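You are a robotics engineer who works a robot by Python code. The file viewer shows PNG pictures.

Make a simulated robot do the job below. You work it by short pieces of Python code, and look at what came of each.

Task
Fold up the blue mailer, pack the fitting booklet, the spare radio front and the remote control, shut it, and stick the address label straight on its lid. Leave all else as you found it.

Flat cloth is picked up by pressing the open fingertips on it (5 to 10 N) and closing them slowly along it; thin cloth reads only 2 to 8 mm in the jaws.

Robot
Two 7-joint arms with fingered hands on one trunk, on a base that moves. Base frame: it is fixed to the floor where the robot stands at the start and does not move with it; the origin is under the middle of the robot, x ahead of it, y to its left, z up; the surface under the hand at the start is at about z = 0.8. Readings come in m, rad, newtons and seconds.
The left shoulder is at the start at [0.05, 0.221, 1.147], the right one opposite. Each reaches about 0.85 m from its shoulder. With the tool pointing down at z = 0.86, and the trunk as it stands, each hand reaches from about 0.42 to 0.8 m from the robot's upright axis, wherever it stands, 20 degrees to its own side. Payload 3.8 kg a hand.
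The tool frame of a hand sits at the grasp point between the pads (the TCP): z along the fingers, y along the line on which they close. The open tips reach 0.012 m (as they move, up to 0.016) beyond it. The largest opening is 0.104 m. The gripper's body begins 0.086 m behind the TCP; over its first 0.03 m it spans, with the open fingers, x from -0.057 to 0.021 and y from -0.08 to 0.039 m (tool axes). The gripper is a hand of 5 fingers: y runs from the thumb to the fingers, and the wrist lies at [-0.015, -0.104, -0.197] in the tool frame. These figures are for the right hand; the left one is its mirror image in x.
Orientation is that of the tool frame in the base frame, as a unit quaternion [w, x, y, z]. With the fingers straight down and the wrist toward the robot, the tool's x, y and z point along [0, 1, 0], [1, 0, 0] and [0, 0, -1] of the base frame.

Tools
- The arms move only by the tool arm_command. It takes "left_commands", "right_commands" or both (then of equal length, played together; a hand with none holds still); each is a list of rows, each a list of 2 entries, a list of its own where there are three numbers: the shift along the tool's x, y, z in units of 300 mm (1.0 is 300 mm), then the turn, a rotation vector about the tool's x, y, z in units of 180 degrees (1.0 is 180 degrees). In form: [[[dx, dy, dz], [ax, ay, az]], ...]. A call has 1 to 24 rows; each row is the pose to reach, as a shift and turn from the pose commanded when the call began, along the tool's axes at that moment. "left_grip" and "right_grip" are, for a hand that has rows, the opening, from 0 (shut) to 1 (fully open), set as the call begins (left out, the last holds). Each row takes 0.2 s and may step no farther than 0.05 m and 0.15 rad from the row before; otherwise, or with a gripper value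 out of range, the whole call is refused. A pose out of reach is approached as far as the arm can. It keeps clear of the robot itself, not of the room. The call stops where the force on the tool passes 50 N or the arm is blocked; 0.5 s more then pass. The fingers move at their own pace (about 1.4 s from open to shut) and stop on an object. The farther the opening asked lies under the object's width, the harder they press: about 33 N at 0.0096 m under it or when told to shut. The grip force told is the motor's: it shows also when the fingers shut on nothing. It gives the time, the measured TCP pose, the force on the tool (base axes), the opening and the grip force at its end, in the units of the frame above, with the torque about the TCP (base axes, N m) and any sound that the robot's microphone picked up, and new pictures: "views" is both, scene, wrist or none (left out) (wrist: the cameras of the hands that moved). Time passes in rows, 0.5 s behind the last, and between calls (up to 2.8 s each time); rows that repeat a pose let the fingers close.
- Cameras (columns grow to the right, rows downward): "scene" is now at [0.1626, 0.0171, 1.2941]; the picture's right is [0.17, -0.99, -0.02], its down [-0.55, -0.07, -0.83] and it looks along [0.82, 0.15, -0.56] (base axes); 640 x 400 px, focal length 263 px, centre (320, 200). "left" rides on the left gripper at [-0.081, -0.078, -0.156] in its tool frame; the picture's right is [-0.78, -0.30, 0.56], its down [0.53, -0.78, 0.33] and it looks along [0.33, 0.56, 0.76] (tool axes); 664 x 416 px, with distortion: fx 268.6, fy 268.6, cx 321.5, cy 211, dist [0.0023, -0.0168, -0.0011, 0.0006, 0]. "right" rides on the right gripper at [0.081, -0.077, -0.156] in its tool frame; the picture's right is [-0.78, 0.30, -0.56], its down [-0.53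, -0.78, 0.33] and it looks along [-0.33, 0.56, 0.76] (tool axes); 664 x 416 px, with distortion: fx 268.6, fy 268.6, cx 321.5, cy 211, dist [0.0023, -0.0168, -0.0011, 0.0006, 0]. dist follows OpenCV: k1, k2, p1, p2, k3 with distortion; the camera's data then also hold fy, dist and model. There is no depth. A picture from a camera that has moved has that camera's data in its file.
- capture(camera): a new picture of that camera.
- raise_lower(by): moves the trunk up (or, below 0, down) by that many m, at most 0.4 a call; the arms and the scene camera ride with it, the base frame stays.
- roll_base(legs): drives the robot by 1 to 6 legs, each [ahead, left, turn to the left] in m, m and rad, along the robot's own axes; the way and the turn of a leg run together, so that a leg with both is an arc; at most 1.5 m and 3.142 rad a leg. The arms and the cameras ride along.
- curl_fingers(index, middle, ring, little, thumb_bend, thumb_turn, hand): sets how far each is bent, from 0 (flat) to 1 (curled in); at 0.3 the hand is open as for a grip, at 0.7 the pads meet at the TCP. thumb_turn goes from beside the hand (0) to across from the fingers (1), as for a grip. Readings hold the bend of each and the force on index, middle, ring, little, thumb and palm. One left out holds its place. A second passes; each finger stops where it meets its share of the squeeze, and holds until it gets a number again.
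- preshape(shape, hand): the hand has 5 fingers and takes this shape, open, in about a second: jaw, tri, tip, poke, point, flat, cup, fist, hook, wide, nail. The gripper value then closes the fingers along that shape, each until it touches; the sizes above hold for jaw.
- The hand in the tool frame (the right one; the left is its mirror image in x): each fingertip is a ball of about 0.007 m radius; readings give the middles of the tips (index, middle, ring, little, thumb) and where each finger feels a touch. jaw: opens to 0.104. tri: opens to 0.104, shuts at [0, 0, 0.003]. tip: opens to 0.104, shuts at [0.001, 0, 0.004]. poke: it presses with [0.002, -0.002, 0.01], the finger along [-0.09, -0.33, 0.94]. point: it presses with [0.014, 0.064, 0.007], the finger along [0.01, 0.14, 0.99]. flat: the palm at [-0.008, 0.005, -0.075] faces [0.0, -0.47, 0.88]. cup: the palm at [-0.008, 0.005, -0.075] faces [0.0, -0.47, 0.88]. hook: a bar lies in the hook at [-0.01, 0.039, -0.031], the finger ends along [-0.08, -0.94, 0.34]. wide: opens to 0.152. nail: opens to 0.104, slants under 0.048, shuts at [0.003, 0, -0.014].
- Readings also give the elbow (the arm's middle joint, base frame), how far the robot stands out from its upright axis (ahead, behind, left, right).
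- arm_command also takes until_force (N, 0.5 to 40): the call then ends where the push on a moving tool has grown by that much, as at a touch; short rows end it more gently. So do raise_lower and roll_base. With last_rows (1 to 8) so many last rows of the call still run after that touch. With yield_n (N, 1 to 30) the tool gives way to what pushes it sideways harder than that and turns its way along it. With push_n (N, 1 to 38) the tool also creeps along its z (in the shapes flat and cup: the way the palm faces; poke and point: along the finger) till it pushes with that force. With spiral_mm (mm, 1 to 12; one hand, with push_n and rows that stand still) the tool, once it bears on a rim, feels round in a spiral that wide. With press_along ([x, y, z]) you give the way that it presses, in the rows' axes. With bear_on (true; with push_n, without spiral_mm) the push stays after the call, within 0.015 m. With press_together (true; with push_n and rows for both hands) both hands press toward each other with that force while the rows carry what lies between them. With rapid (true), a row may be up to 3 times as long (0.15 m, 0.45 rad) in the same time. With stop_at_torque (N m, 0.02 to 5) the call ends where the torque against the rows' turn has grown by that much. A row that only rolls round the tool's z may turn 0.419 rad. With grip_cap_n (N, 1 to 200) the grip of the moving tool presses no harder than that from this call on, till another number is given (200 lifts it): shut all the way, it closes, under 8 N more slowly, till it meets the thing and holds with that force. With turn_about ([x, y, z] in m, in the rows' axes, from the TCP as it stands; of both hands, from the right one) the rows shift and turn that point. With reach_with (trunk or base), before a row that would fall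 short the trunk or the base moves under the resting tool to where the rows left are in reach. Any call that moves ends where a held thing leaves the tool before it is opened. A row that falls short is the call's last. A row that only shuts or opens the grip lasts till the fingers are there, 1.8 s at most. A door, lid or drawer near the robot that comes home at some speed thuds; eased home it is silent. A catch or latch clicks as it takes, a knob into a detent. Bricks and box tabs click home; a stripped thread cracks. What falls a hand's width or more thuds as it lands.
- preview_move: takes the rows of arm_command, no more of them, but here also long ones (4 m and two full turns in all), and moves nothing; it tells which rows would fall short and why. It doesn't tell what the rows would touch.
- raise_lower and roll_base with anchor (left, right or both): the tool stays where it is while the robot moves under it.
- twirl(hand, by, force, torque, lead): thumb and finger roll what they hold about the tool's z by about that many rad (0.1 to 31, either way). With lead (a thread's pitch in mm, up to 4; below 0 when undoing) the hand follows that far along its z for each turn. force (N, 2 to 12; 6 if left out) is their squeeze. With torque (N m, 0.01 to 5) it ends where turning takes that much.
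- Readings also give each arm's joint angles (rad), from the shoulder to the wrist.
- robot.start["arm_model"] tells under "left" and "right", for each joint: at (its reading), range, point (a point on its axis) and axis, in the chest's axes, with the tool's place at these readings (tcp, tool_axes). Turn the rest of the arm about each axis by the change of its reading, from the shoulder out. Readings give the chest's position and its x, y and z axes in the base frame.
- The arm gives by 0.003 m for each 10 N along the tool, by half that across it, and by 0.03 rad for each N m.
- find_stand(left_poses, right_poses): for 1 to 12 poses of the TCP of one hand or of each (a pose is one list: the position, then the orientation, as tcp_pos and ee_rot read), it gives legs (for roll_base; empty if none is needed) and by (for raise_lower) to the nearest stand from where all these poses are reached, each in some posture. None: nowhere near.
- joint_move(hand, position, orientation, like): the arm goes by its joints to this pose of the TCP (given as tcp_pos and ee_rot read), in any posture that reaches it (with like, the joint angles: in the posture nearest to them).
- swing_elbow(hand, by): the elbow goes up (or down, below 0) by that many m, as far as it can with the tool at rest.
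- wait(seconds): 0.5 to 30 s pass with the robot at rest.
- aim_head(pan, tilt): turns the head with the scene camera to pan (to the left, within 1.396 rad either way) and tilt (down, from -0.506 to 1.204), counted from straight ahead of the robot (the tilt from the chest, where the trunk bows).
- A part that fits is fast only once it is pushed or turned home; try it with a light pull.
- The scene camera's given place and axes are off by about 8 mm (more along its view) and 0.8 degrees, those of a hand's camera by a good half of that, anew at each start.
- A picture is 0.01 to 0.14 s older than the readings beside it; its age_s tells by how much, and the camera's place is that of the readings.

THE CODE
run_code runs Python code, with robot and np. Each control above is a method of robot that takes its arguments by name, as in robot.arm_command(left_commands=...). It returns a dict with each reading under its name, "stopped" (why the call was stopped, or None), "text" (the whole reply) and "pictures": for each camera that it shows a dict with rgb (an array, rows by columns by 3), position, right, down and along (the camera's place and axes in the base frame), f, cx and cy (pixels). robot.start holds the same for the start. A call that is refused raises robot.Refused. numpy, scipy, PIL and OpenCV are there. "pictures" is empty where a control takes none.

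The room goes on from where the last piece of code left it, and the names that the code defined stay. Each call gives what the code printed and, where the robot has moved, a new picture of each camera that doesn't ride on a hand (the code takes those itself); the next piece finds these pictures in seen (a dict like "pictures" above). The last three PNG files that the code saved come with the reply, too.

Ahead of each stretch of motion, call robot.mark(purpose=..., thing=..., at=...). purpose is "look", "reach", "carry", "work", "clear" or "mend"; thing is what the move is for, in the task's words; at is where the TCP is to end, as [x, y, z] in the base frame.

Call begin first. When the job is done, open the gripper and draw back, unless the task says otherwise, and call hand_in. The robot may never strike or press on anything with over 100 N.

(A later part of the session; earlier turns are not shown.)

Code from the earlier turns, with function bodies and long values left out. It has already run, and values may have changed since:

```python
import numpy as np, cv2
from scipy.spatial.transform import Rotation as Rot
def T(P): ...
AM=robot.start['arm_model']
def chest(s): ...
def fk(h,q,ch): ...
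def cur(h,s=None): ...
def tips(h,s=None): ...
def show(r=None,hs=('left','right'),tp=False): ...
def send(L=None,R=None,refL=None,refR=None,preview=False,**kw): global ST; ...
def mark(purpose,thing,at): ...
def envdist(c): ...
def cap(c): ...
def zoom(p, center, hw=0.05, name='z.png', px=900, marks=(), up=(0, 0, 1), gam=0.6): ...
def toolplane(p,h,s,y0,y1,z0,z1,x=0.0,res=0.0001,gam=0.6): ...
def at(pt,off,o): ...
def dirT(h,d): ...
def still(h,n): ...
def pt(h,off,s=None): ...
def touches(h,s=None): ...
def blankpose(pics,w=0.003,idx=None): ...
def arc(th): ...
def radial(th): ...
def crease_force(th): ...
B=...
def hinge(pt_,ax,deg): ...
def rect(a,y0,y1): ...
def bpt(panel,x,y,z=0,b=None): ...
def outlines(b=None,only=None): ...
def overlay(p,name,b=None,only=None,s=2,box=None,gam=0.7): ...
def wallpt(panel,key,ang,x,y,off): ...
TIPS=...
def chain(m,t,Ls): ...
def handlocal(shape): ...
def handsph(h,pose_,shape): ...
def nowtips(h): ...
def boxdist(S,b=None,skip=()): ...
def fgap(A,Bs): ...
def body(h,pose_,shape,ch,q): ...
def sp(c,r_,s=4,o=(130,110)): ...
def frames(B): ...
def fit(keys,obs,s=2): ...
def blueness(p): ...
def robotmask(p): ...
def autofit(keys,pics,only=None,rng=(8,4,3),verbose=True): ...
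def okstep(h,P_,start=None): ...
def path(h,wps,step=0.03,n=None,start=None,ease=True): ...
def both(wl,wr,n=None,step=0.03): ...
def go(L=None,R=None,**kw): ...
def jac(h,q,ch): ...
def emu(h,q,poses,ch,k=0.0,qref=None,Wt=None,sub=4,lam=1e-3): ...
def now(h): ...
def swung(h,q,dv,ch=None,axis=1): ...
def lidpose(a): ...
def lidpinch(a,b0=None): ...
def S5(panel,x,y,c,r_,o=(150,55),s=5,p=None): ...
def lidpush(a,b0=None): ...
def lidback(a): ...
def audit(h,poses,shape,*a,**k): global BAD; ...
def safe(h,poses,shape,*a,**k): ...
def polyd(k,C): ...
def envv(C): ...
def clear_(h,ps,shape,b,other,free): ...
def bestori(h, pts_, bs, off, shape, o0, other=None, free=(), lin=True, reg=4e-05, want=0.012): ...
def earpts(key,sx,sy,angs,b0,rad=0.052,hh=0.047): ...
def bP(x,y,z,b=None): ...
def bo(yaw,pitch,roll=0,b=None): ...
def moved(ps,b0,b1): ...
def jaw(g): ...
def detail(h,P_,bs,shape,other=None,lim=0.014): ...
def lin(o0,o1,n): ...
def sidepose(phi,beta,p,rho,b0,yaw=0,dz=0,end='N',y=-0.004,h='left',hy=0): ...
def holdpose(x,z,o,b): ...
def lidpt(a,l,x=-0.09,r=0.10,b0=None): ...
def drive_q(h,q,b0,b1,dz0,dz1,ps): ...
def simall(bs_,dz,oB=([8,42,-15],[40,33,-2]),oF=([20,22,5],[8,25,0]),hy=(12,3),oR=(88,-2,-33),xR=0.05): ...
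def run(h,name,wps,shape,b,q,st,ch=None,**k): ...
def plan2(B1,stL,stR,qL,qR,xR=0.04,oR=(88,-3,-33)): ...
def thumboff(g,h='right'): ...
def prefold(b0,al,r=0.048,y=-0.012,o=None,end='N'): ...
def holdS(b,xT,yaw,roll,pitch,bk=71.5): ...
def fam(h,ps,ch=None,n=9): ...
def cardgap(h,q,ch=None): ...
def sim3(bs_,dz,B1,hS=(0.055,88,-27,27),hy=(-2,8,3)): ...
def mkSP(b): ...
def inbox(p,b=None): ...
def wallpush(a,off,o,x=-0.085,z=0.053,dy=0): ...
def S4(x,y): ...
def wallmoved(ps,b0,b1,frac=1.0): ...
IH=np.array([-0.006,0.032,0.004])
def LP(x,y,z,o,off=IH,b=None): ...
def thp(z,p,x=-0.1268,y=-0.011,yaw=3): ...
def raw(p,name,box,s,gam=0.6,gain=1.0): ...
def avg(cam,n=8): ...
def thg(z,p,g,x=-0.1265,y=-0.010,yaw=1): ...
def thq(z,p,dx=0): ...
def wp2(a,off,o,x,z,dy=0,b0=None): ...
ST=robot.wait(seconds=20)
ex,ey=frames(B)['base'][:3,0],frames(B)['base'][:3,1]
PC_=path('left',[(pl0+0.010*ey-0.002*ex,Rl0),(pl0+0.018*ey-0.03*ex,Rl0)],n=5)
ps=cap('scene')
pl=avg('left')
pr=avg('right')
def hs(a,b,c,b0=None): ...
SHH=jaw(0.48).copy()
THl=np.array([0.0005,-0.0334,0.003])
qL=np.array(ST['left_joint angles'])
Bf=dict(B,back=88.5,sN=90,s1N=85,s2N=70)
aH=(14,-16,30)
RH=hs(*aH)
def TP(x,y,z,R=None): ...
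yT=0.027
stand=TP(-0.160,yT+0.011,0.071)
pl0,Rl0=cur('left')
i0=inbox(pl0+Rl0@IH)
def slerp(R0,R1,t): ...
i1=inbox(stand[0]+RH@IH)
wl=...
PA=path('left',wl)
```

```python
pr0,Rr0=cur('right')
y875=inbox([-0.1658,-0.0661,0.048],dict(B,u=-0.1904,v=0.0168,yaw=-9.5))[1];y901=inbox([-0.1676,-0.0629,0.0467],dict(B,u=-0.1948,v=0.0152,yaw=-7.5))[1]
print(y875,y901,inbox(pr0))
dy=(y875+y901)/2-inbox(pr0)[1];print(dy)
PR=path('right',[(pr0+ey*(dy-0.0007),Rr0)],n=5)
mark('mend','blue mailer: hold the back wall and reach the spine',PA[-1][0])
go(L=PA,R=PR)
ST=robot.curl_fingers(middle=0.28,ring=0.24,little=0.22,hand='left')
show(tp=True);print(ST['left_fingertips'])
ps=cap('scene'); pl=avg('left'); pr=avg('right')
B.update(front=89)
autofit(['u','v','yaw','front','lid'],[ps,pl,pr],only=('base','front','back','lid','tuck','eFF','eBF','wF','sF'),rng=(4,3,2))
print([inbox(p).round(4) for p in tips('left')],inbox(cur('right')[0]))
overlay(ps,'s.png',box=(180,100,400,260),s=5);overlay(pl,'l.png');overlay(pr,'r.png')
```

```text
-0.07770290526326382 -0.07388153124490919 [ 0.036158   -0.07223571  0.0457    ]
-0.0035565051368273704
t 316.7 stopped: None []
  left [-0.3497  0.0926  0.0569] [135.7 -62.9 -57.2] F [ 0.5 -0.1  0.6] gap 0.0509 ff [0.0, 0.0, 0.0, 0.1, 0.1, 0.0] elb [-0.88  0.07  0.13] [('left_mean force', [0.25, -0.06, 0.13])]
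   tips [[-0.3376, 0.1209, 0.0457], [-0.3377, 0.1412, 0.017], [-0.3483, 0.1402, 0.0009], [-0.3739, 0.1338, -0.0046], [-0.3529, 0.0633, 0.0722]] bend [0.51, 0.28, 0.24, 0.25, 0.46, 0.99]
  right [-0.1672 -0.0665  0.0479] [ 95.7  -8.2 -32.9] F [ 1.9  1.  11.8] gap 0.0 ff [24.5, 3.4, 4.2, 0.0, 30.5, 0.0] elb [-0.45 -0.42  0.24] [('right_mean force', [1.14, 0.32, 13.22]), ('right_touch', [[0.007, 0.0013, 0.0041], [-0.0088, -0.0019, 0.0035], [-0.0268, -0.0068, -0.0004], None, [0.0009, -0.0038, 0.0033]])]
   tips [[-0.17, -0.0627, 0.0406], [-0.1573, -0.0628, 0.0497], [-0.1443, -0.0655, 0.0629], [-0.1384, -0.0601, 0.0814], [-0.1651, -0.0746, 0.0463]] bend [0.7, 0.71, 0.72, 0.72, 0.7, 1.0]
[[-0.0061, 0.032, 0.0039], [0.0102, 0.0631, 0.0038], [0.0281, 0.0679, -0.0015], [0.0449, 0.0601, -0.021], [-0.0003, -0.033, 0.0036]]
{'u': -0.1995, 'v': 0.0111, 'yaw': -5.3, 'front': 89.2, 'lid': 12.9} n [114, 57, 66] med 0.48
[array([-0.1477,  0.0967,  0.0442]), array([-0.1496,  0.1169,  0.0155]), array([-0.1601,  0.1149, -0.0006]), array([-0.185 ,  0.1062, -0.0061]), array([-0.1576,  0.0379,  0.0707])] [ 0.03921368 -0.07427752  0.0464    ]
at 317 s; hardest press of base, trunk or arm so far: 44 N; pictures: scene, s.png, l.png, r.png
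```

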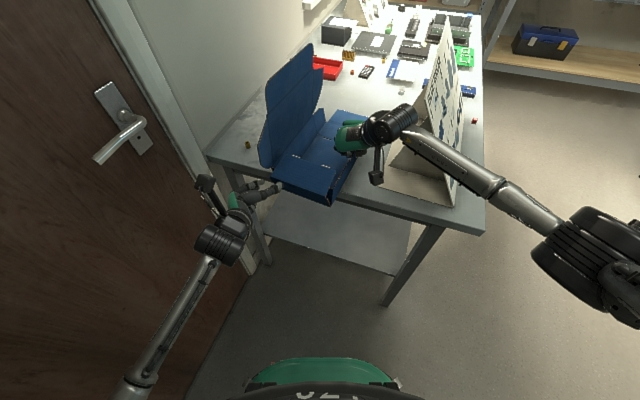

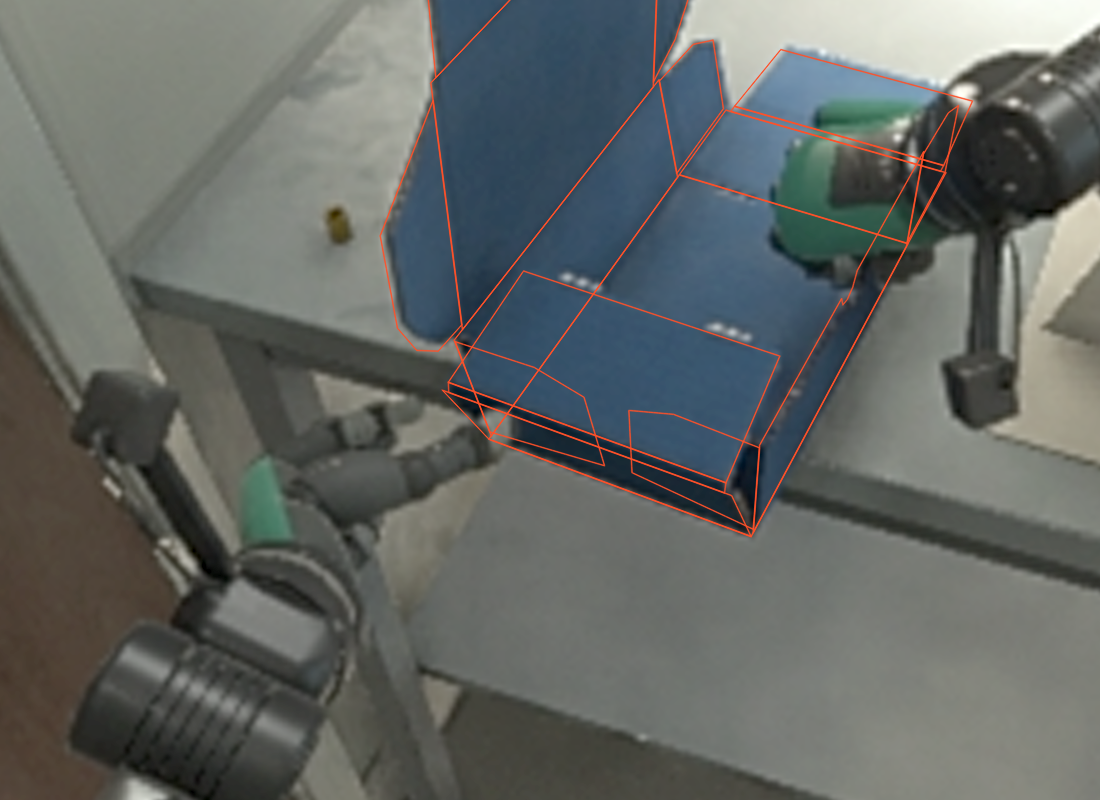

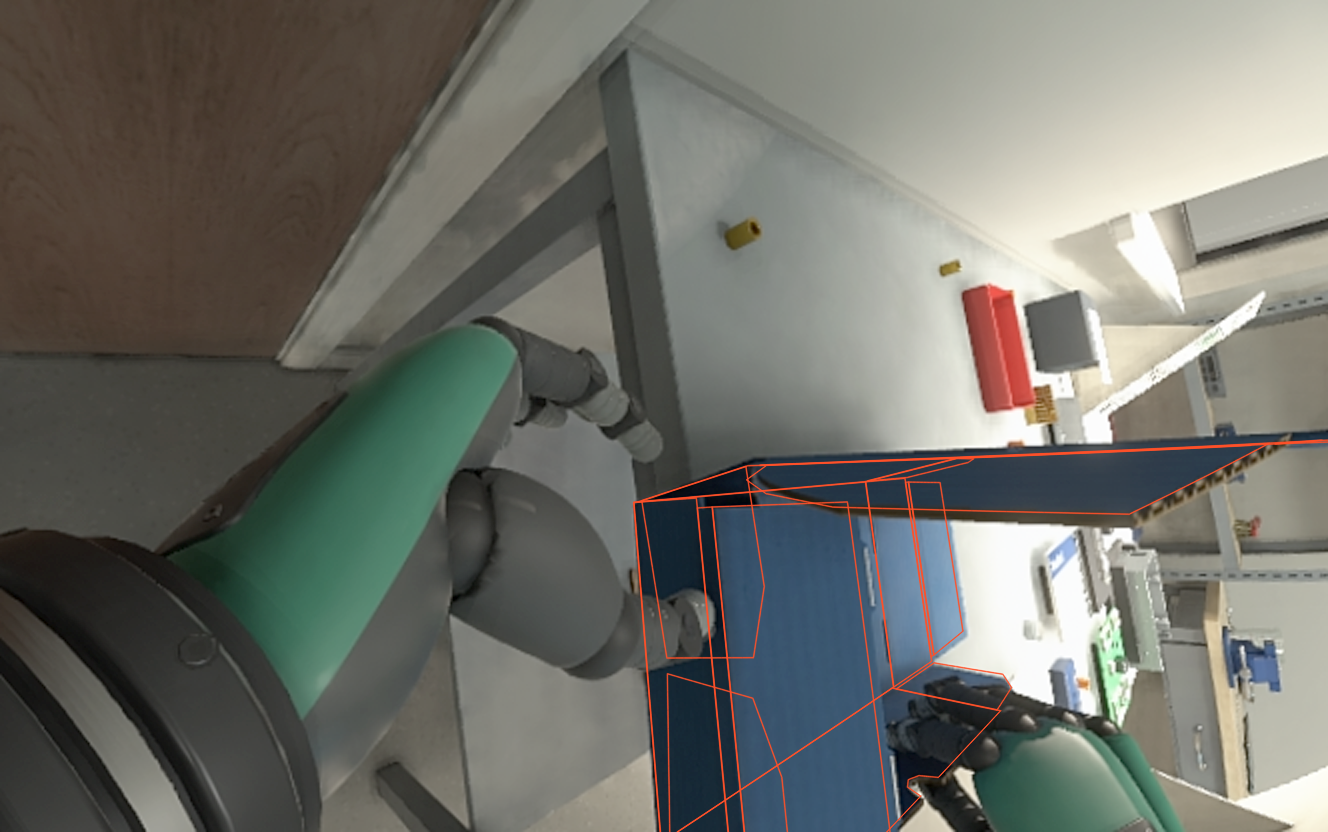

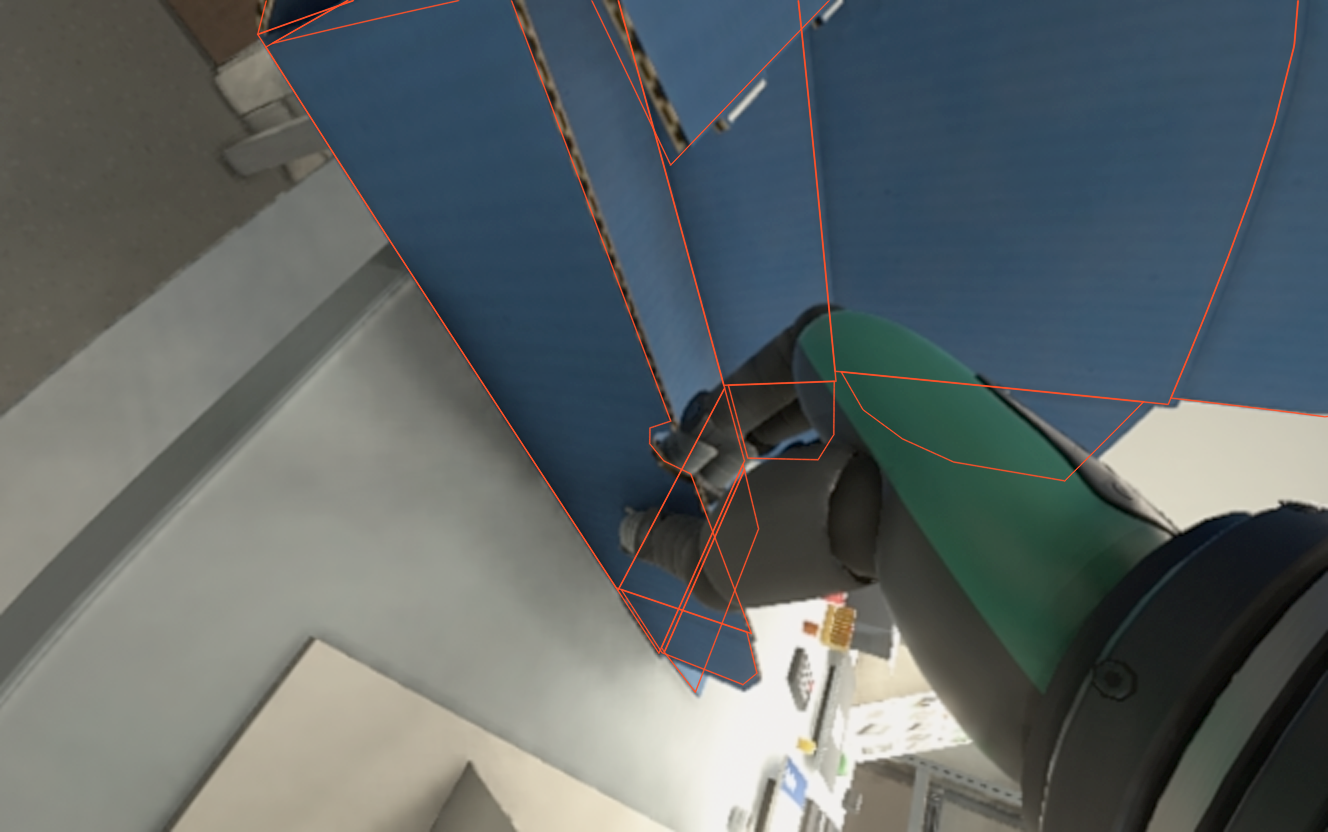

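```python
B.update(u=-0.198)
THl=np.array([-0.0003,-0.033,0.0036])
wl=[TP(-0.135,yT+0.010,0.0735),TP(-0.124,yT+0.010,0.0765),TP(-0.1185,yT+0.009,0.082),TP(-0.114,yT+0.005,0.0838),TP(-0.112,yT,0.0835)]
PL=path('left',wl,n=10)
print(inbox(PL[-1][0]+RH@IH))
mark('work','blue mailer: hold the back wall, thumb onto the spine',PL[-1][0])
go(L=PL,until_force=11)
show(tp=True);print(ST['left_fingertips'])
ps=cap('scene'); pl=avg('left'); pr=avg('right')
B.update(back=88,sN=90,s1N=42,s2N=68)
autofit(['u','v','yaw','front','lid'],[ps,pl,pr],only=('base','front','back','lid','tuck','eFF','eBF','wF','sF'),rng=(6,3,2))
print([inbox(p).round(4) for p in tips('left')],inbox(cur('right')[0]))
raw(pl,'l2.png',(290,200,420,340),7,gain=1.8);overlay(pl,'l.png');overlay(pr,'r.png')
```

```text
[-0.10175841  0.0855857   0.05665833]
t 319.8 stopped: stopped in row 10 (left hand): the force on the tool changed by as much as was asked; the commanded pose now lies on the row's line, as far along as the tool got []
  left [-0.3035  0.0839  0.0703] [136.8 -64.2 -57.1] F [-0.7  0.8  0.4] gap 0.0518 ff [0.1, 0.0, 0.0, 0.0, 1.0, 0.0] elb [-0.84  0.08  0.12] [('left_touch', [None, None, None, None, [0.0056, -0.0307, 0.0056]])]
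   tips [[-0.2913, 0.1121, 0.0588], [-0.2912, 0.1321, 0.0299], [-0.3017, 0.1309, 0.0138], [-0.3288, 0.1262, 0.0069], [-0.3074, 0.0542, 0.0858]] bend [0.51, 0.28, 0.24, 0.22, 0.53, 0.99]
  right [-0.1654 -0.0689  0.0481] [ 95.5  -8.4 -33.1] F [-0.1  0.7  3.3] gap 0.0 ff [22.7, 3.4, 3.1, 0.0, 28.7, 0.0] elb [-0.45 -0.42  0.24] [('right_touch', [[0.0067, 0.0007, 0.0042], [-0.0094, -0.0027, 0.004], [-0.0273, -0.0051, 0.0003], None, [0.0003, -0.0033, 0.0034]])]
   tips [[-0.1682, -0.0651, 0.0408], [-0.154, -0.0663, 0.0504], [-0.1421, -0.069, 0.0635], [-0.1367, -0.0626, 0.0816], [-0.1646, -0.0767, 0.0459]] bend [0.7, 0.71, 0.72, 0.72, 0.7, 1.0]
[[-0.0061, 0.032, 0.0039], [0.0102, 0.0631, 0.0038], [0.0281, 0.0679, -0.0015], [0.0459, 0.0618, -0.0228], [0.0002, -0.0336, 0.0032]]
{'u': -0.1942, 'v': 0.0111, 'yaw': -7.0, 'front': 89.7, 'lid': 10.1} n [117, 41, 61] med 0.6
[array([-0.1087,  0.0884,  0.0573]), array([-0.111 ,  0.1082,  0.0284]), array([-0.1213,  0.1058,  0.0123]), array([-0.1477,  0.0978,  0.0054]), array([-0.1176,  0.029 ,  0.0843])] [ 0.03833156 -0.07590749  0.0466    ]
at 320 s; hardest press of base, trunk or arm so far: 44 N; pictures: scene, l2.png, l.png, r.png
```

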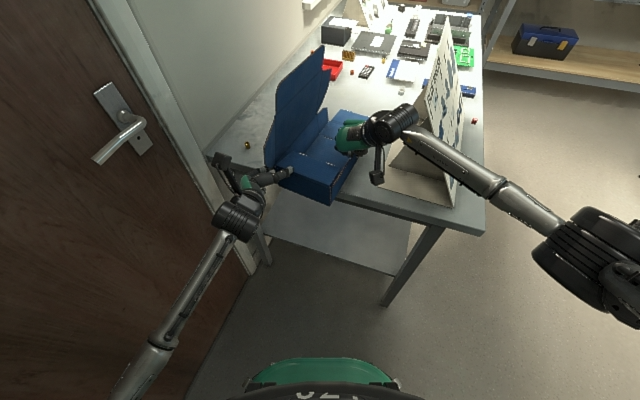

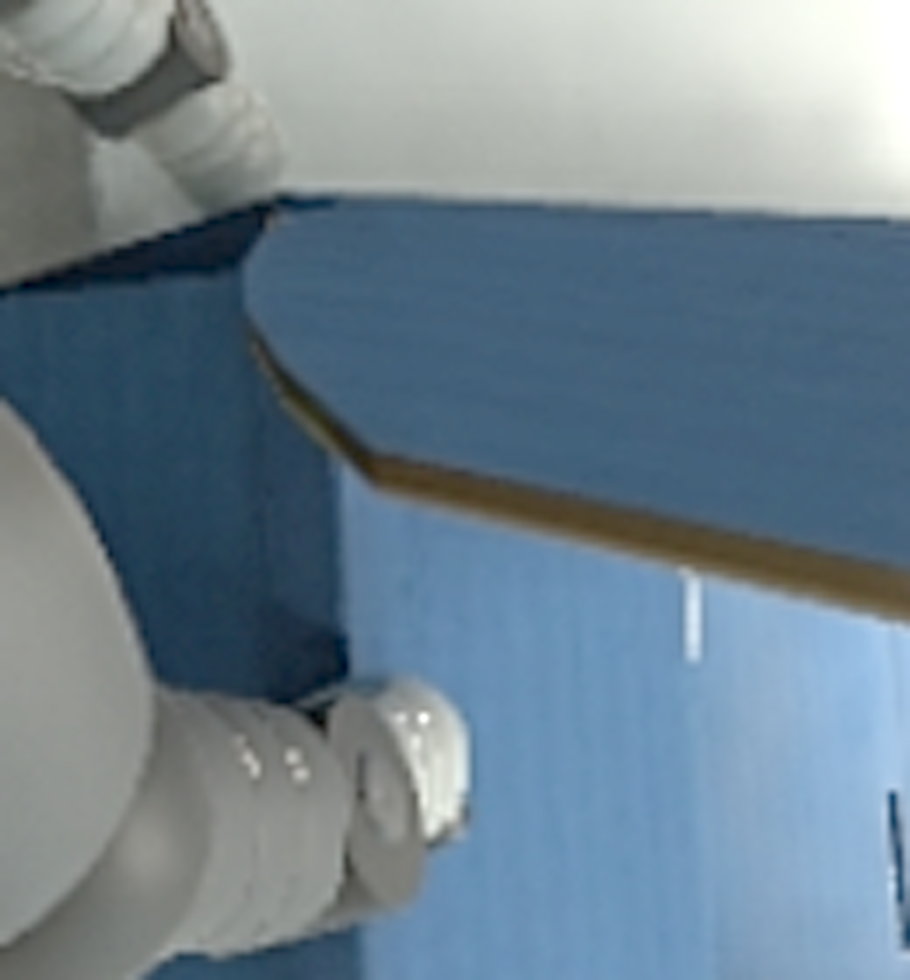

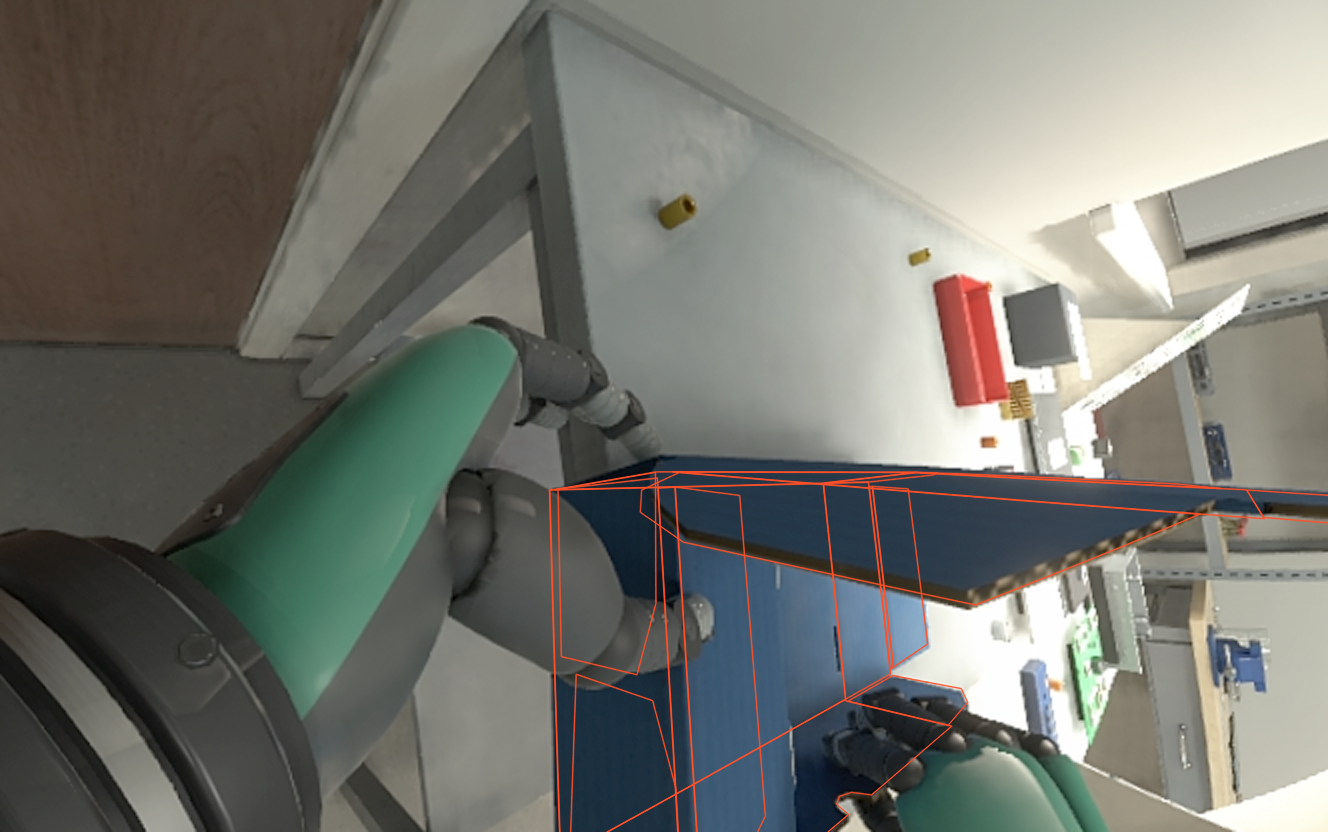

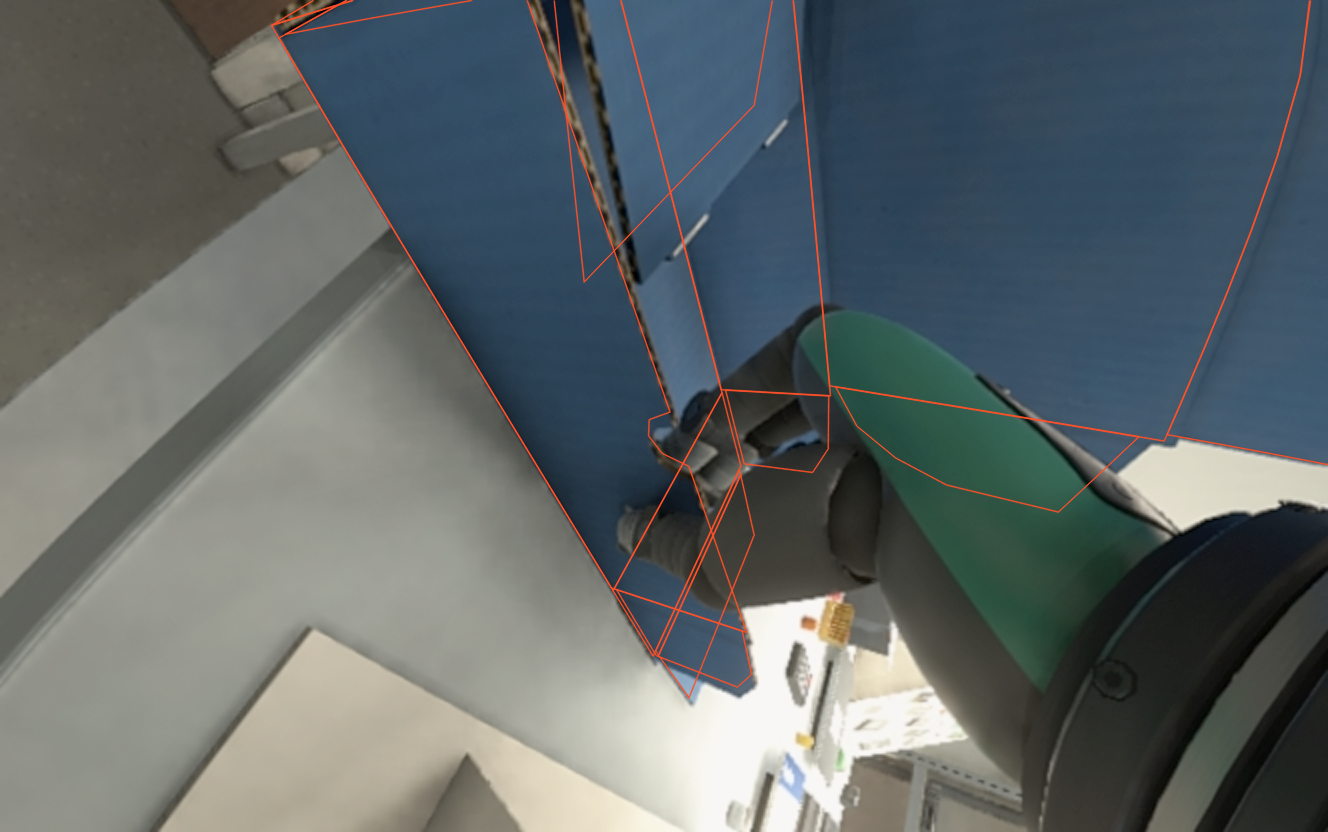

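```python
ex,ey=frames(B)['base'][:3,0],frames(B)['base'][:3,1]
pl0,Rl0=cur('left');pr0,Rr0=cur('right')
ez=np.array([0,0,1.])
PL=path('left',[(pl0+0.002*ex+0.001*ez-0.001*ey,Rl0),(pl0+0.0055*ex+0.0005*ez-0.0042*ey,Rl0)],n=3)
PR=path('right',[(pr0-0.007*ez-0.0005*ey,Rr0)],n=3)
mark('work','blue mailer: hold the back wall, thumb onto the spine',PL[-1][0])
go(L=PL,R=PR)
show(tp=True);print(ST['left_fingertips'])
ps=cap('scene'); pl=avg('left'); pr=avg('right')
autofit(['u','v','yaw','front','lid'],[ps,pl,pr],only=('base','front','back','lid','tuck','eFF','eBF','wF','sF'),rng=(6,3,2))
print([inbox(p).round(4) for p in tips('left')],inbox(cur('right')[0]))
raw(pl,'l2.png',(260,200,400,340),7,gain=1.8);overlay(pl,'l.png');overlay(pr,'r.png')
```

```text
t 320.9 stopped: None []
  left [-0.2995  0.0797  0.0708] [136.7 -64.1 -57.1] F [-1.2  1.5  1.2] gap 0.0504 ff [1.1, 0.1, 0.0, 0.0, 0.6, 0.0] elb [-0.83  0.08  0.12] [('left_touch', [[-0.0043, 0.0265, 0.0055], None, None, None, [0.005, -0.0299, 0.0055]])]
   tips [[-0.2873, 0.1079, 0.0594], [-0.2873, 0.1279, 0.0305], [-0.2978, 0.1268, 0.0144], [-0.325, 0.122, 0.0075], [-0.3033, 0.0507, 0.0857]] bend [0.51, 0.28, 0.24, 0.22, 0.54, 0.99]
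  right [-0.1646 -0.0674  0.0465] [ 95.4  -8.  -33.6] F [-0.3 -0.2 13.9] gap 0.0 ff [23.1, 4.0, 3.8, 0.0, 31.0, 0.1] elb [-0.45 -0.42  0.24] [('right_touch', [[0.0067, 0.0012, 0.0038], [-0.0094, -0.0017, 0.0036], [-0.0271, -0.0058, -0.0002], None, [-0.0002, -0.0041, 0.003]])]
   tips [[-0.1673, -0.0635, 0.0392], [-0.1532, -0.0648, 0.0489], [-0.1414, -0.0664, 0.0615], [-0.1361, -0.0612, 0.0803], [-0.1637, -0.0752, 0.0443]] bend [0.7, 0.71, 0.72, 0.72, 0.7, 1.0]
[[-0.0061, 0.032, 0.0039], [0.0102, 0.0631, 0.0038], [0.0281, 0.0679, -0.0015], [0.0459, 0.0618, -0.0228], [0.0003, -0.0326, 0.0032]]
{'u': -0.1931, 'v': 0.0118, 'yaw': -7.1, 'front': 91.4, 'lid': 12.6} n [118, 99, 51] med 0.56
[array([-0.1054,  0.0837,  0.0579]), array([-0.1078,  0.1036,  0.029 ]), array([-0.1181,  0.1011,  0.0129]), array([-0.1444,  0.093 ,  0.006 ]), array([-0.1141,  0.025 ,  0.0842])] [ 0.03810437 -0.07502562  0.045     ]
at 321 s; hardest press of base, trunk or arm so far: 44 N; pictures: scene, l2.png, l.png, r.png
```

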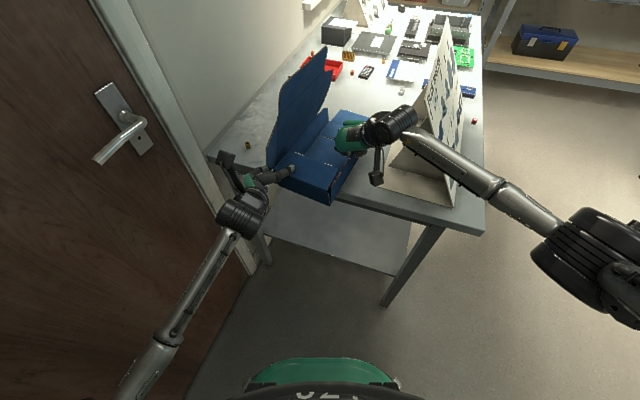

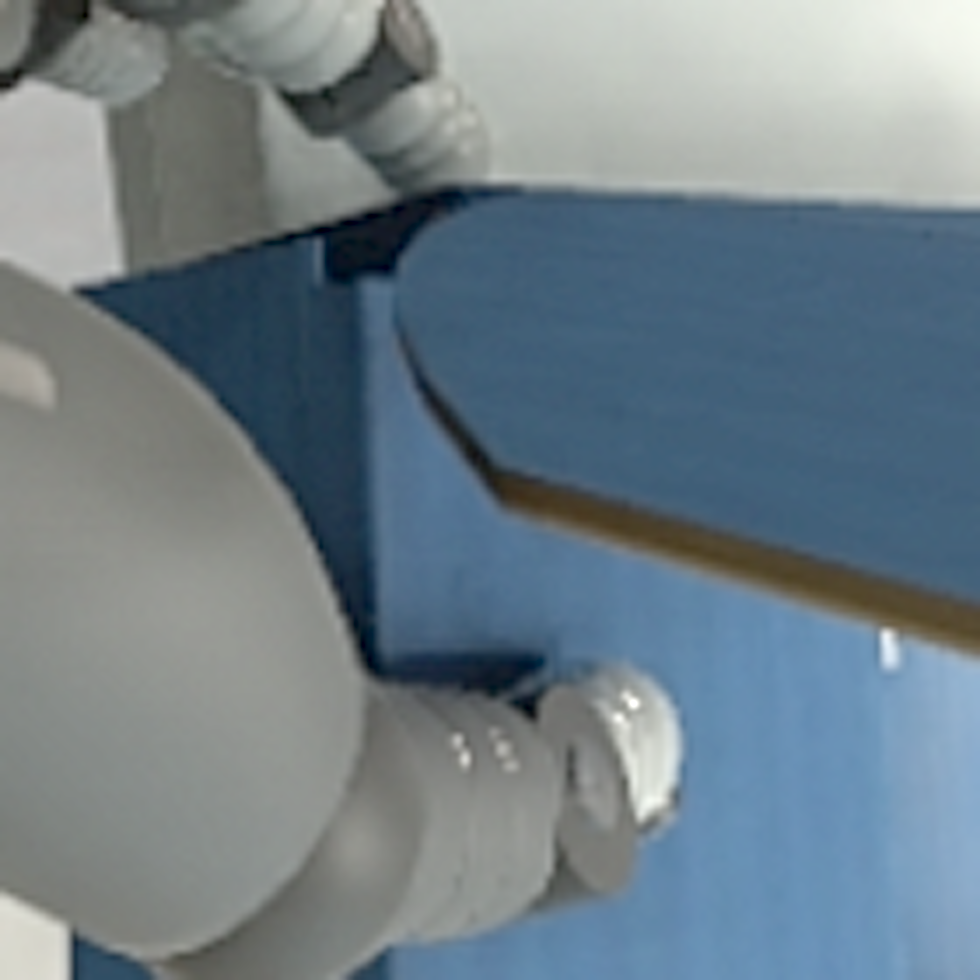

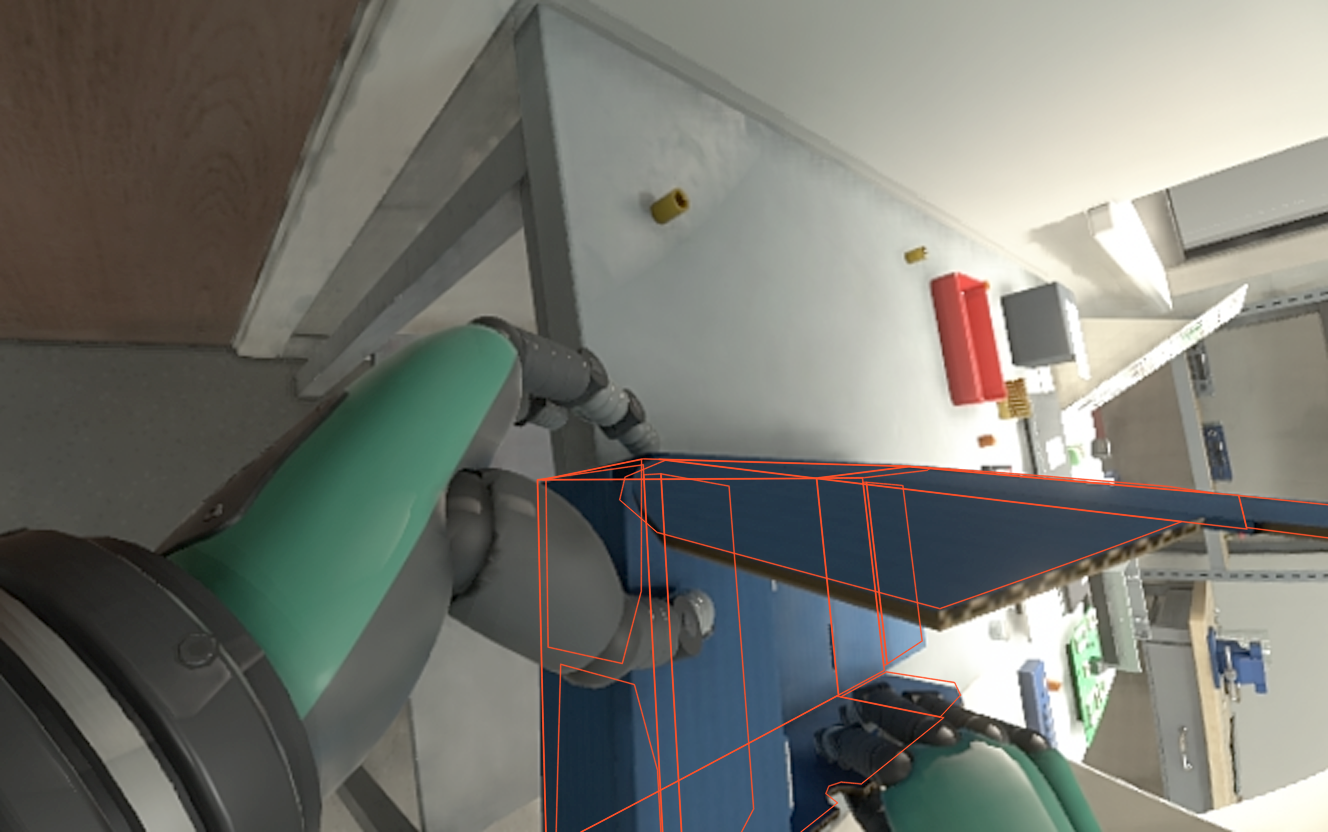

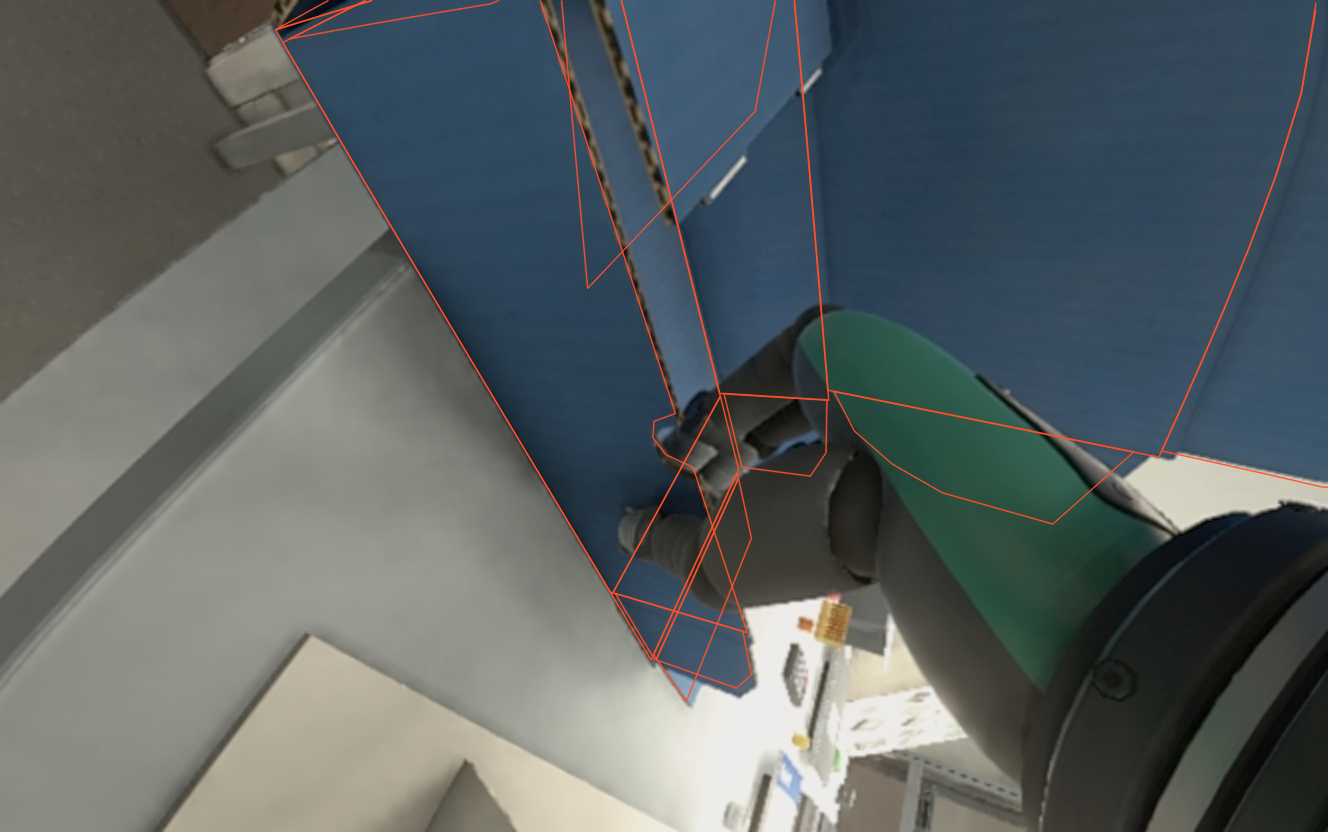

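```python
ex,ey=frames(B)['base'][:3,0],frames(B)['base'][:3,1]
IHl=np.array([-0.0061,0.032,0.0039])
def HP(x,z,a,b,c,yi=0.0840):
    R=hs(a,b,c);p=at(bP(x,0.025,z),THl,R);ix=inbox(p[0]+R@IHl);return (p[0]+ey*(yi-ix[1]),R)
wl=[HP(-0.113,0.0795,14,-14,30),HP(-0.104,0.077,11,-11,29),HP(-0.096,0.0745,9,-9,28)]
PL=path('left',wl,n=7)
SHH=np.array(ST['left_fingertips'])*[-1,1,1]
for p in PL[2::2]: print([inbox(p[0]+p[1]@np.array(t)).round(3).tolist() for t in ST['left_fingertips']])
S,q=safe('left',PL,SHH,bs=dict(B,sN=90,s1N=50,s2N=72),other=now('right'))
mark('work','blue mailer: stand the side wall up with the thumb',PL[-1][0])
go(L=PL)
show(tp=True);print(ST['left_fingertips'])
ps=cap('scene'); pl=avg('left'); pr=avg('right')
B.update(sN=90,s1N=48,s2N=72)
autofit(['u','v','yaw','front','lid'],[ps,pl,pr],only=('base','front','back','lid','tuck','eFF','eBF','wF','sF'),rng=(6,3,2))
print([inbox(p).round(4) for p in tips('left')],inbox(cur('right')[0]))
raw(pl,'l2.png',(260,200,400,400),5,gain=1.8);overlay(pl,'l.png');overlay(pr,'r.png')
```

```text
[[-0.101, 0.084, 0.052], [-0.103, 0.104, 0.023], [-0.113, 0.102, 0.006], [-0.139, 0.093, -0.001], [-0.109, 0.025, 0.077]]
[[-0.096, 0.084, 0.051], [-0.097, 0.104, 0.022], [-0.106, 0.101, 0.005], [-0.132, 0.092, -0.003], [-0.102, 0.025, 0.076]]
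[[-0.09, 0.084, 0.049], [-0.092, 0.104, 0.021], [-0.1, 0.101, 0.004], [-0.125, 0.091, -0.006], [-0.096, 0.024, 0.074]]
left err 0.000 {'base': (0.011, 'f3tip', 6), 'back': (-0.001, 'f0tip', 0), 'lid': (0.008, 'f0tip', 0), 'eBN': (0.003, 'f0tip', 0), 'sN': (-0.001, 'thumbtip', 0), 's1N': (-0.007, 'thumbtip', 1), 's2N': (-0.007, 'thumbtip', 1), 'wN': (0.012, 'f0tip', 0), 'table': (0.009, 'f2tip', 6)} min|j6| 0.63 limit j2 0.47 q [ 0.06  0.07 -0.35  1.72 -0.5  -0.63  2.49]
t 322.7 stopped: None []
  left [-0.283   0.0774  0.0614] [147.5 -71.7 -60.4] F [-0.5  1.6  3.4] gap 0.0514 ff [0.7, 0.0, 0.0, 0.0, 3.5, 0.1] elb [-0.82  0.06  0.12] [('left_touch', [[-0.0031, 0.0271, 0.0048], None, None, None, [0.0032, -0.0343, -0.0102]])]
   tips [[-0.272, 0.1065, 0.0511], [-0.2708, 0.1266, 0.0224], [-0.2797, 0.1248, 0.0054], [-0.3057, 0.1181, -0.004], [-0.2856, 0.049, 0.0795]] bend [0.51, 0.28, 0.24, 0.22, 0.54, 0.98]
  right [-0.1648 -0.0676  0.0463] [ 95.3  -7.9 -33.5] F [-1.1  0.1 12.1] gap 0.0 ff [23.7, 4.3, 3.8, 0.1, 31.5, 0.0] elb [-0.45 -0.42  0.24] [('right_touch', [[0.0074, 0.0014, 0.0044], [-0.01, -0.0019, 0.0043], [-0.0266, -0.006, -0.0003], None, [0.0, -0.0039, 0.0029]])]
   tips [[-0.1675, -0.0638, 0.039], [-0.1531, -0.0643, 0.0488], [-0.1416, -0.0667, 0.0613], [-0.1363, -0.0615, 0.0801], [-0.1629, -0.0763, 0.0443]] bend [0.7, 0.71, 0.72, 0.72, 0.7, 1.0]
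[[-0.0061, 0.032, 0.0039], [0.0102, 0.0631, 0.0038], [0.0281, 0.0679, -0.0015], [0.0459, 0.0618, -0.0228], [-0.0032, -0.0335, 0.0027]]
{'u': -0.1944, 'v': 0.0113, 'yaw': -7.2, 'front': 91.7, 'lid': 12.7} n [113, 44, 57] med 0.65
[array([-0.0889,  0.0847,  0.0496]), array([-0.0903,  0.1048,  0.0209]), array([-0.0989,  0.1019,  0.0039]), array([-0.1238,  0.0919, -0.0055]), array([-0.0952,  0.0259,  0.078 ])] [ 0.03930366 -0.07453435  0.0448    ]
at 323 s; hardest press of base, trunk or arm so far: 44 N; pictures: scene, l2.png, l.png, r.png
```

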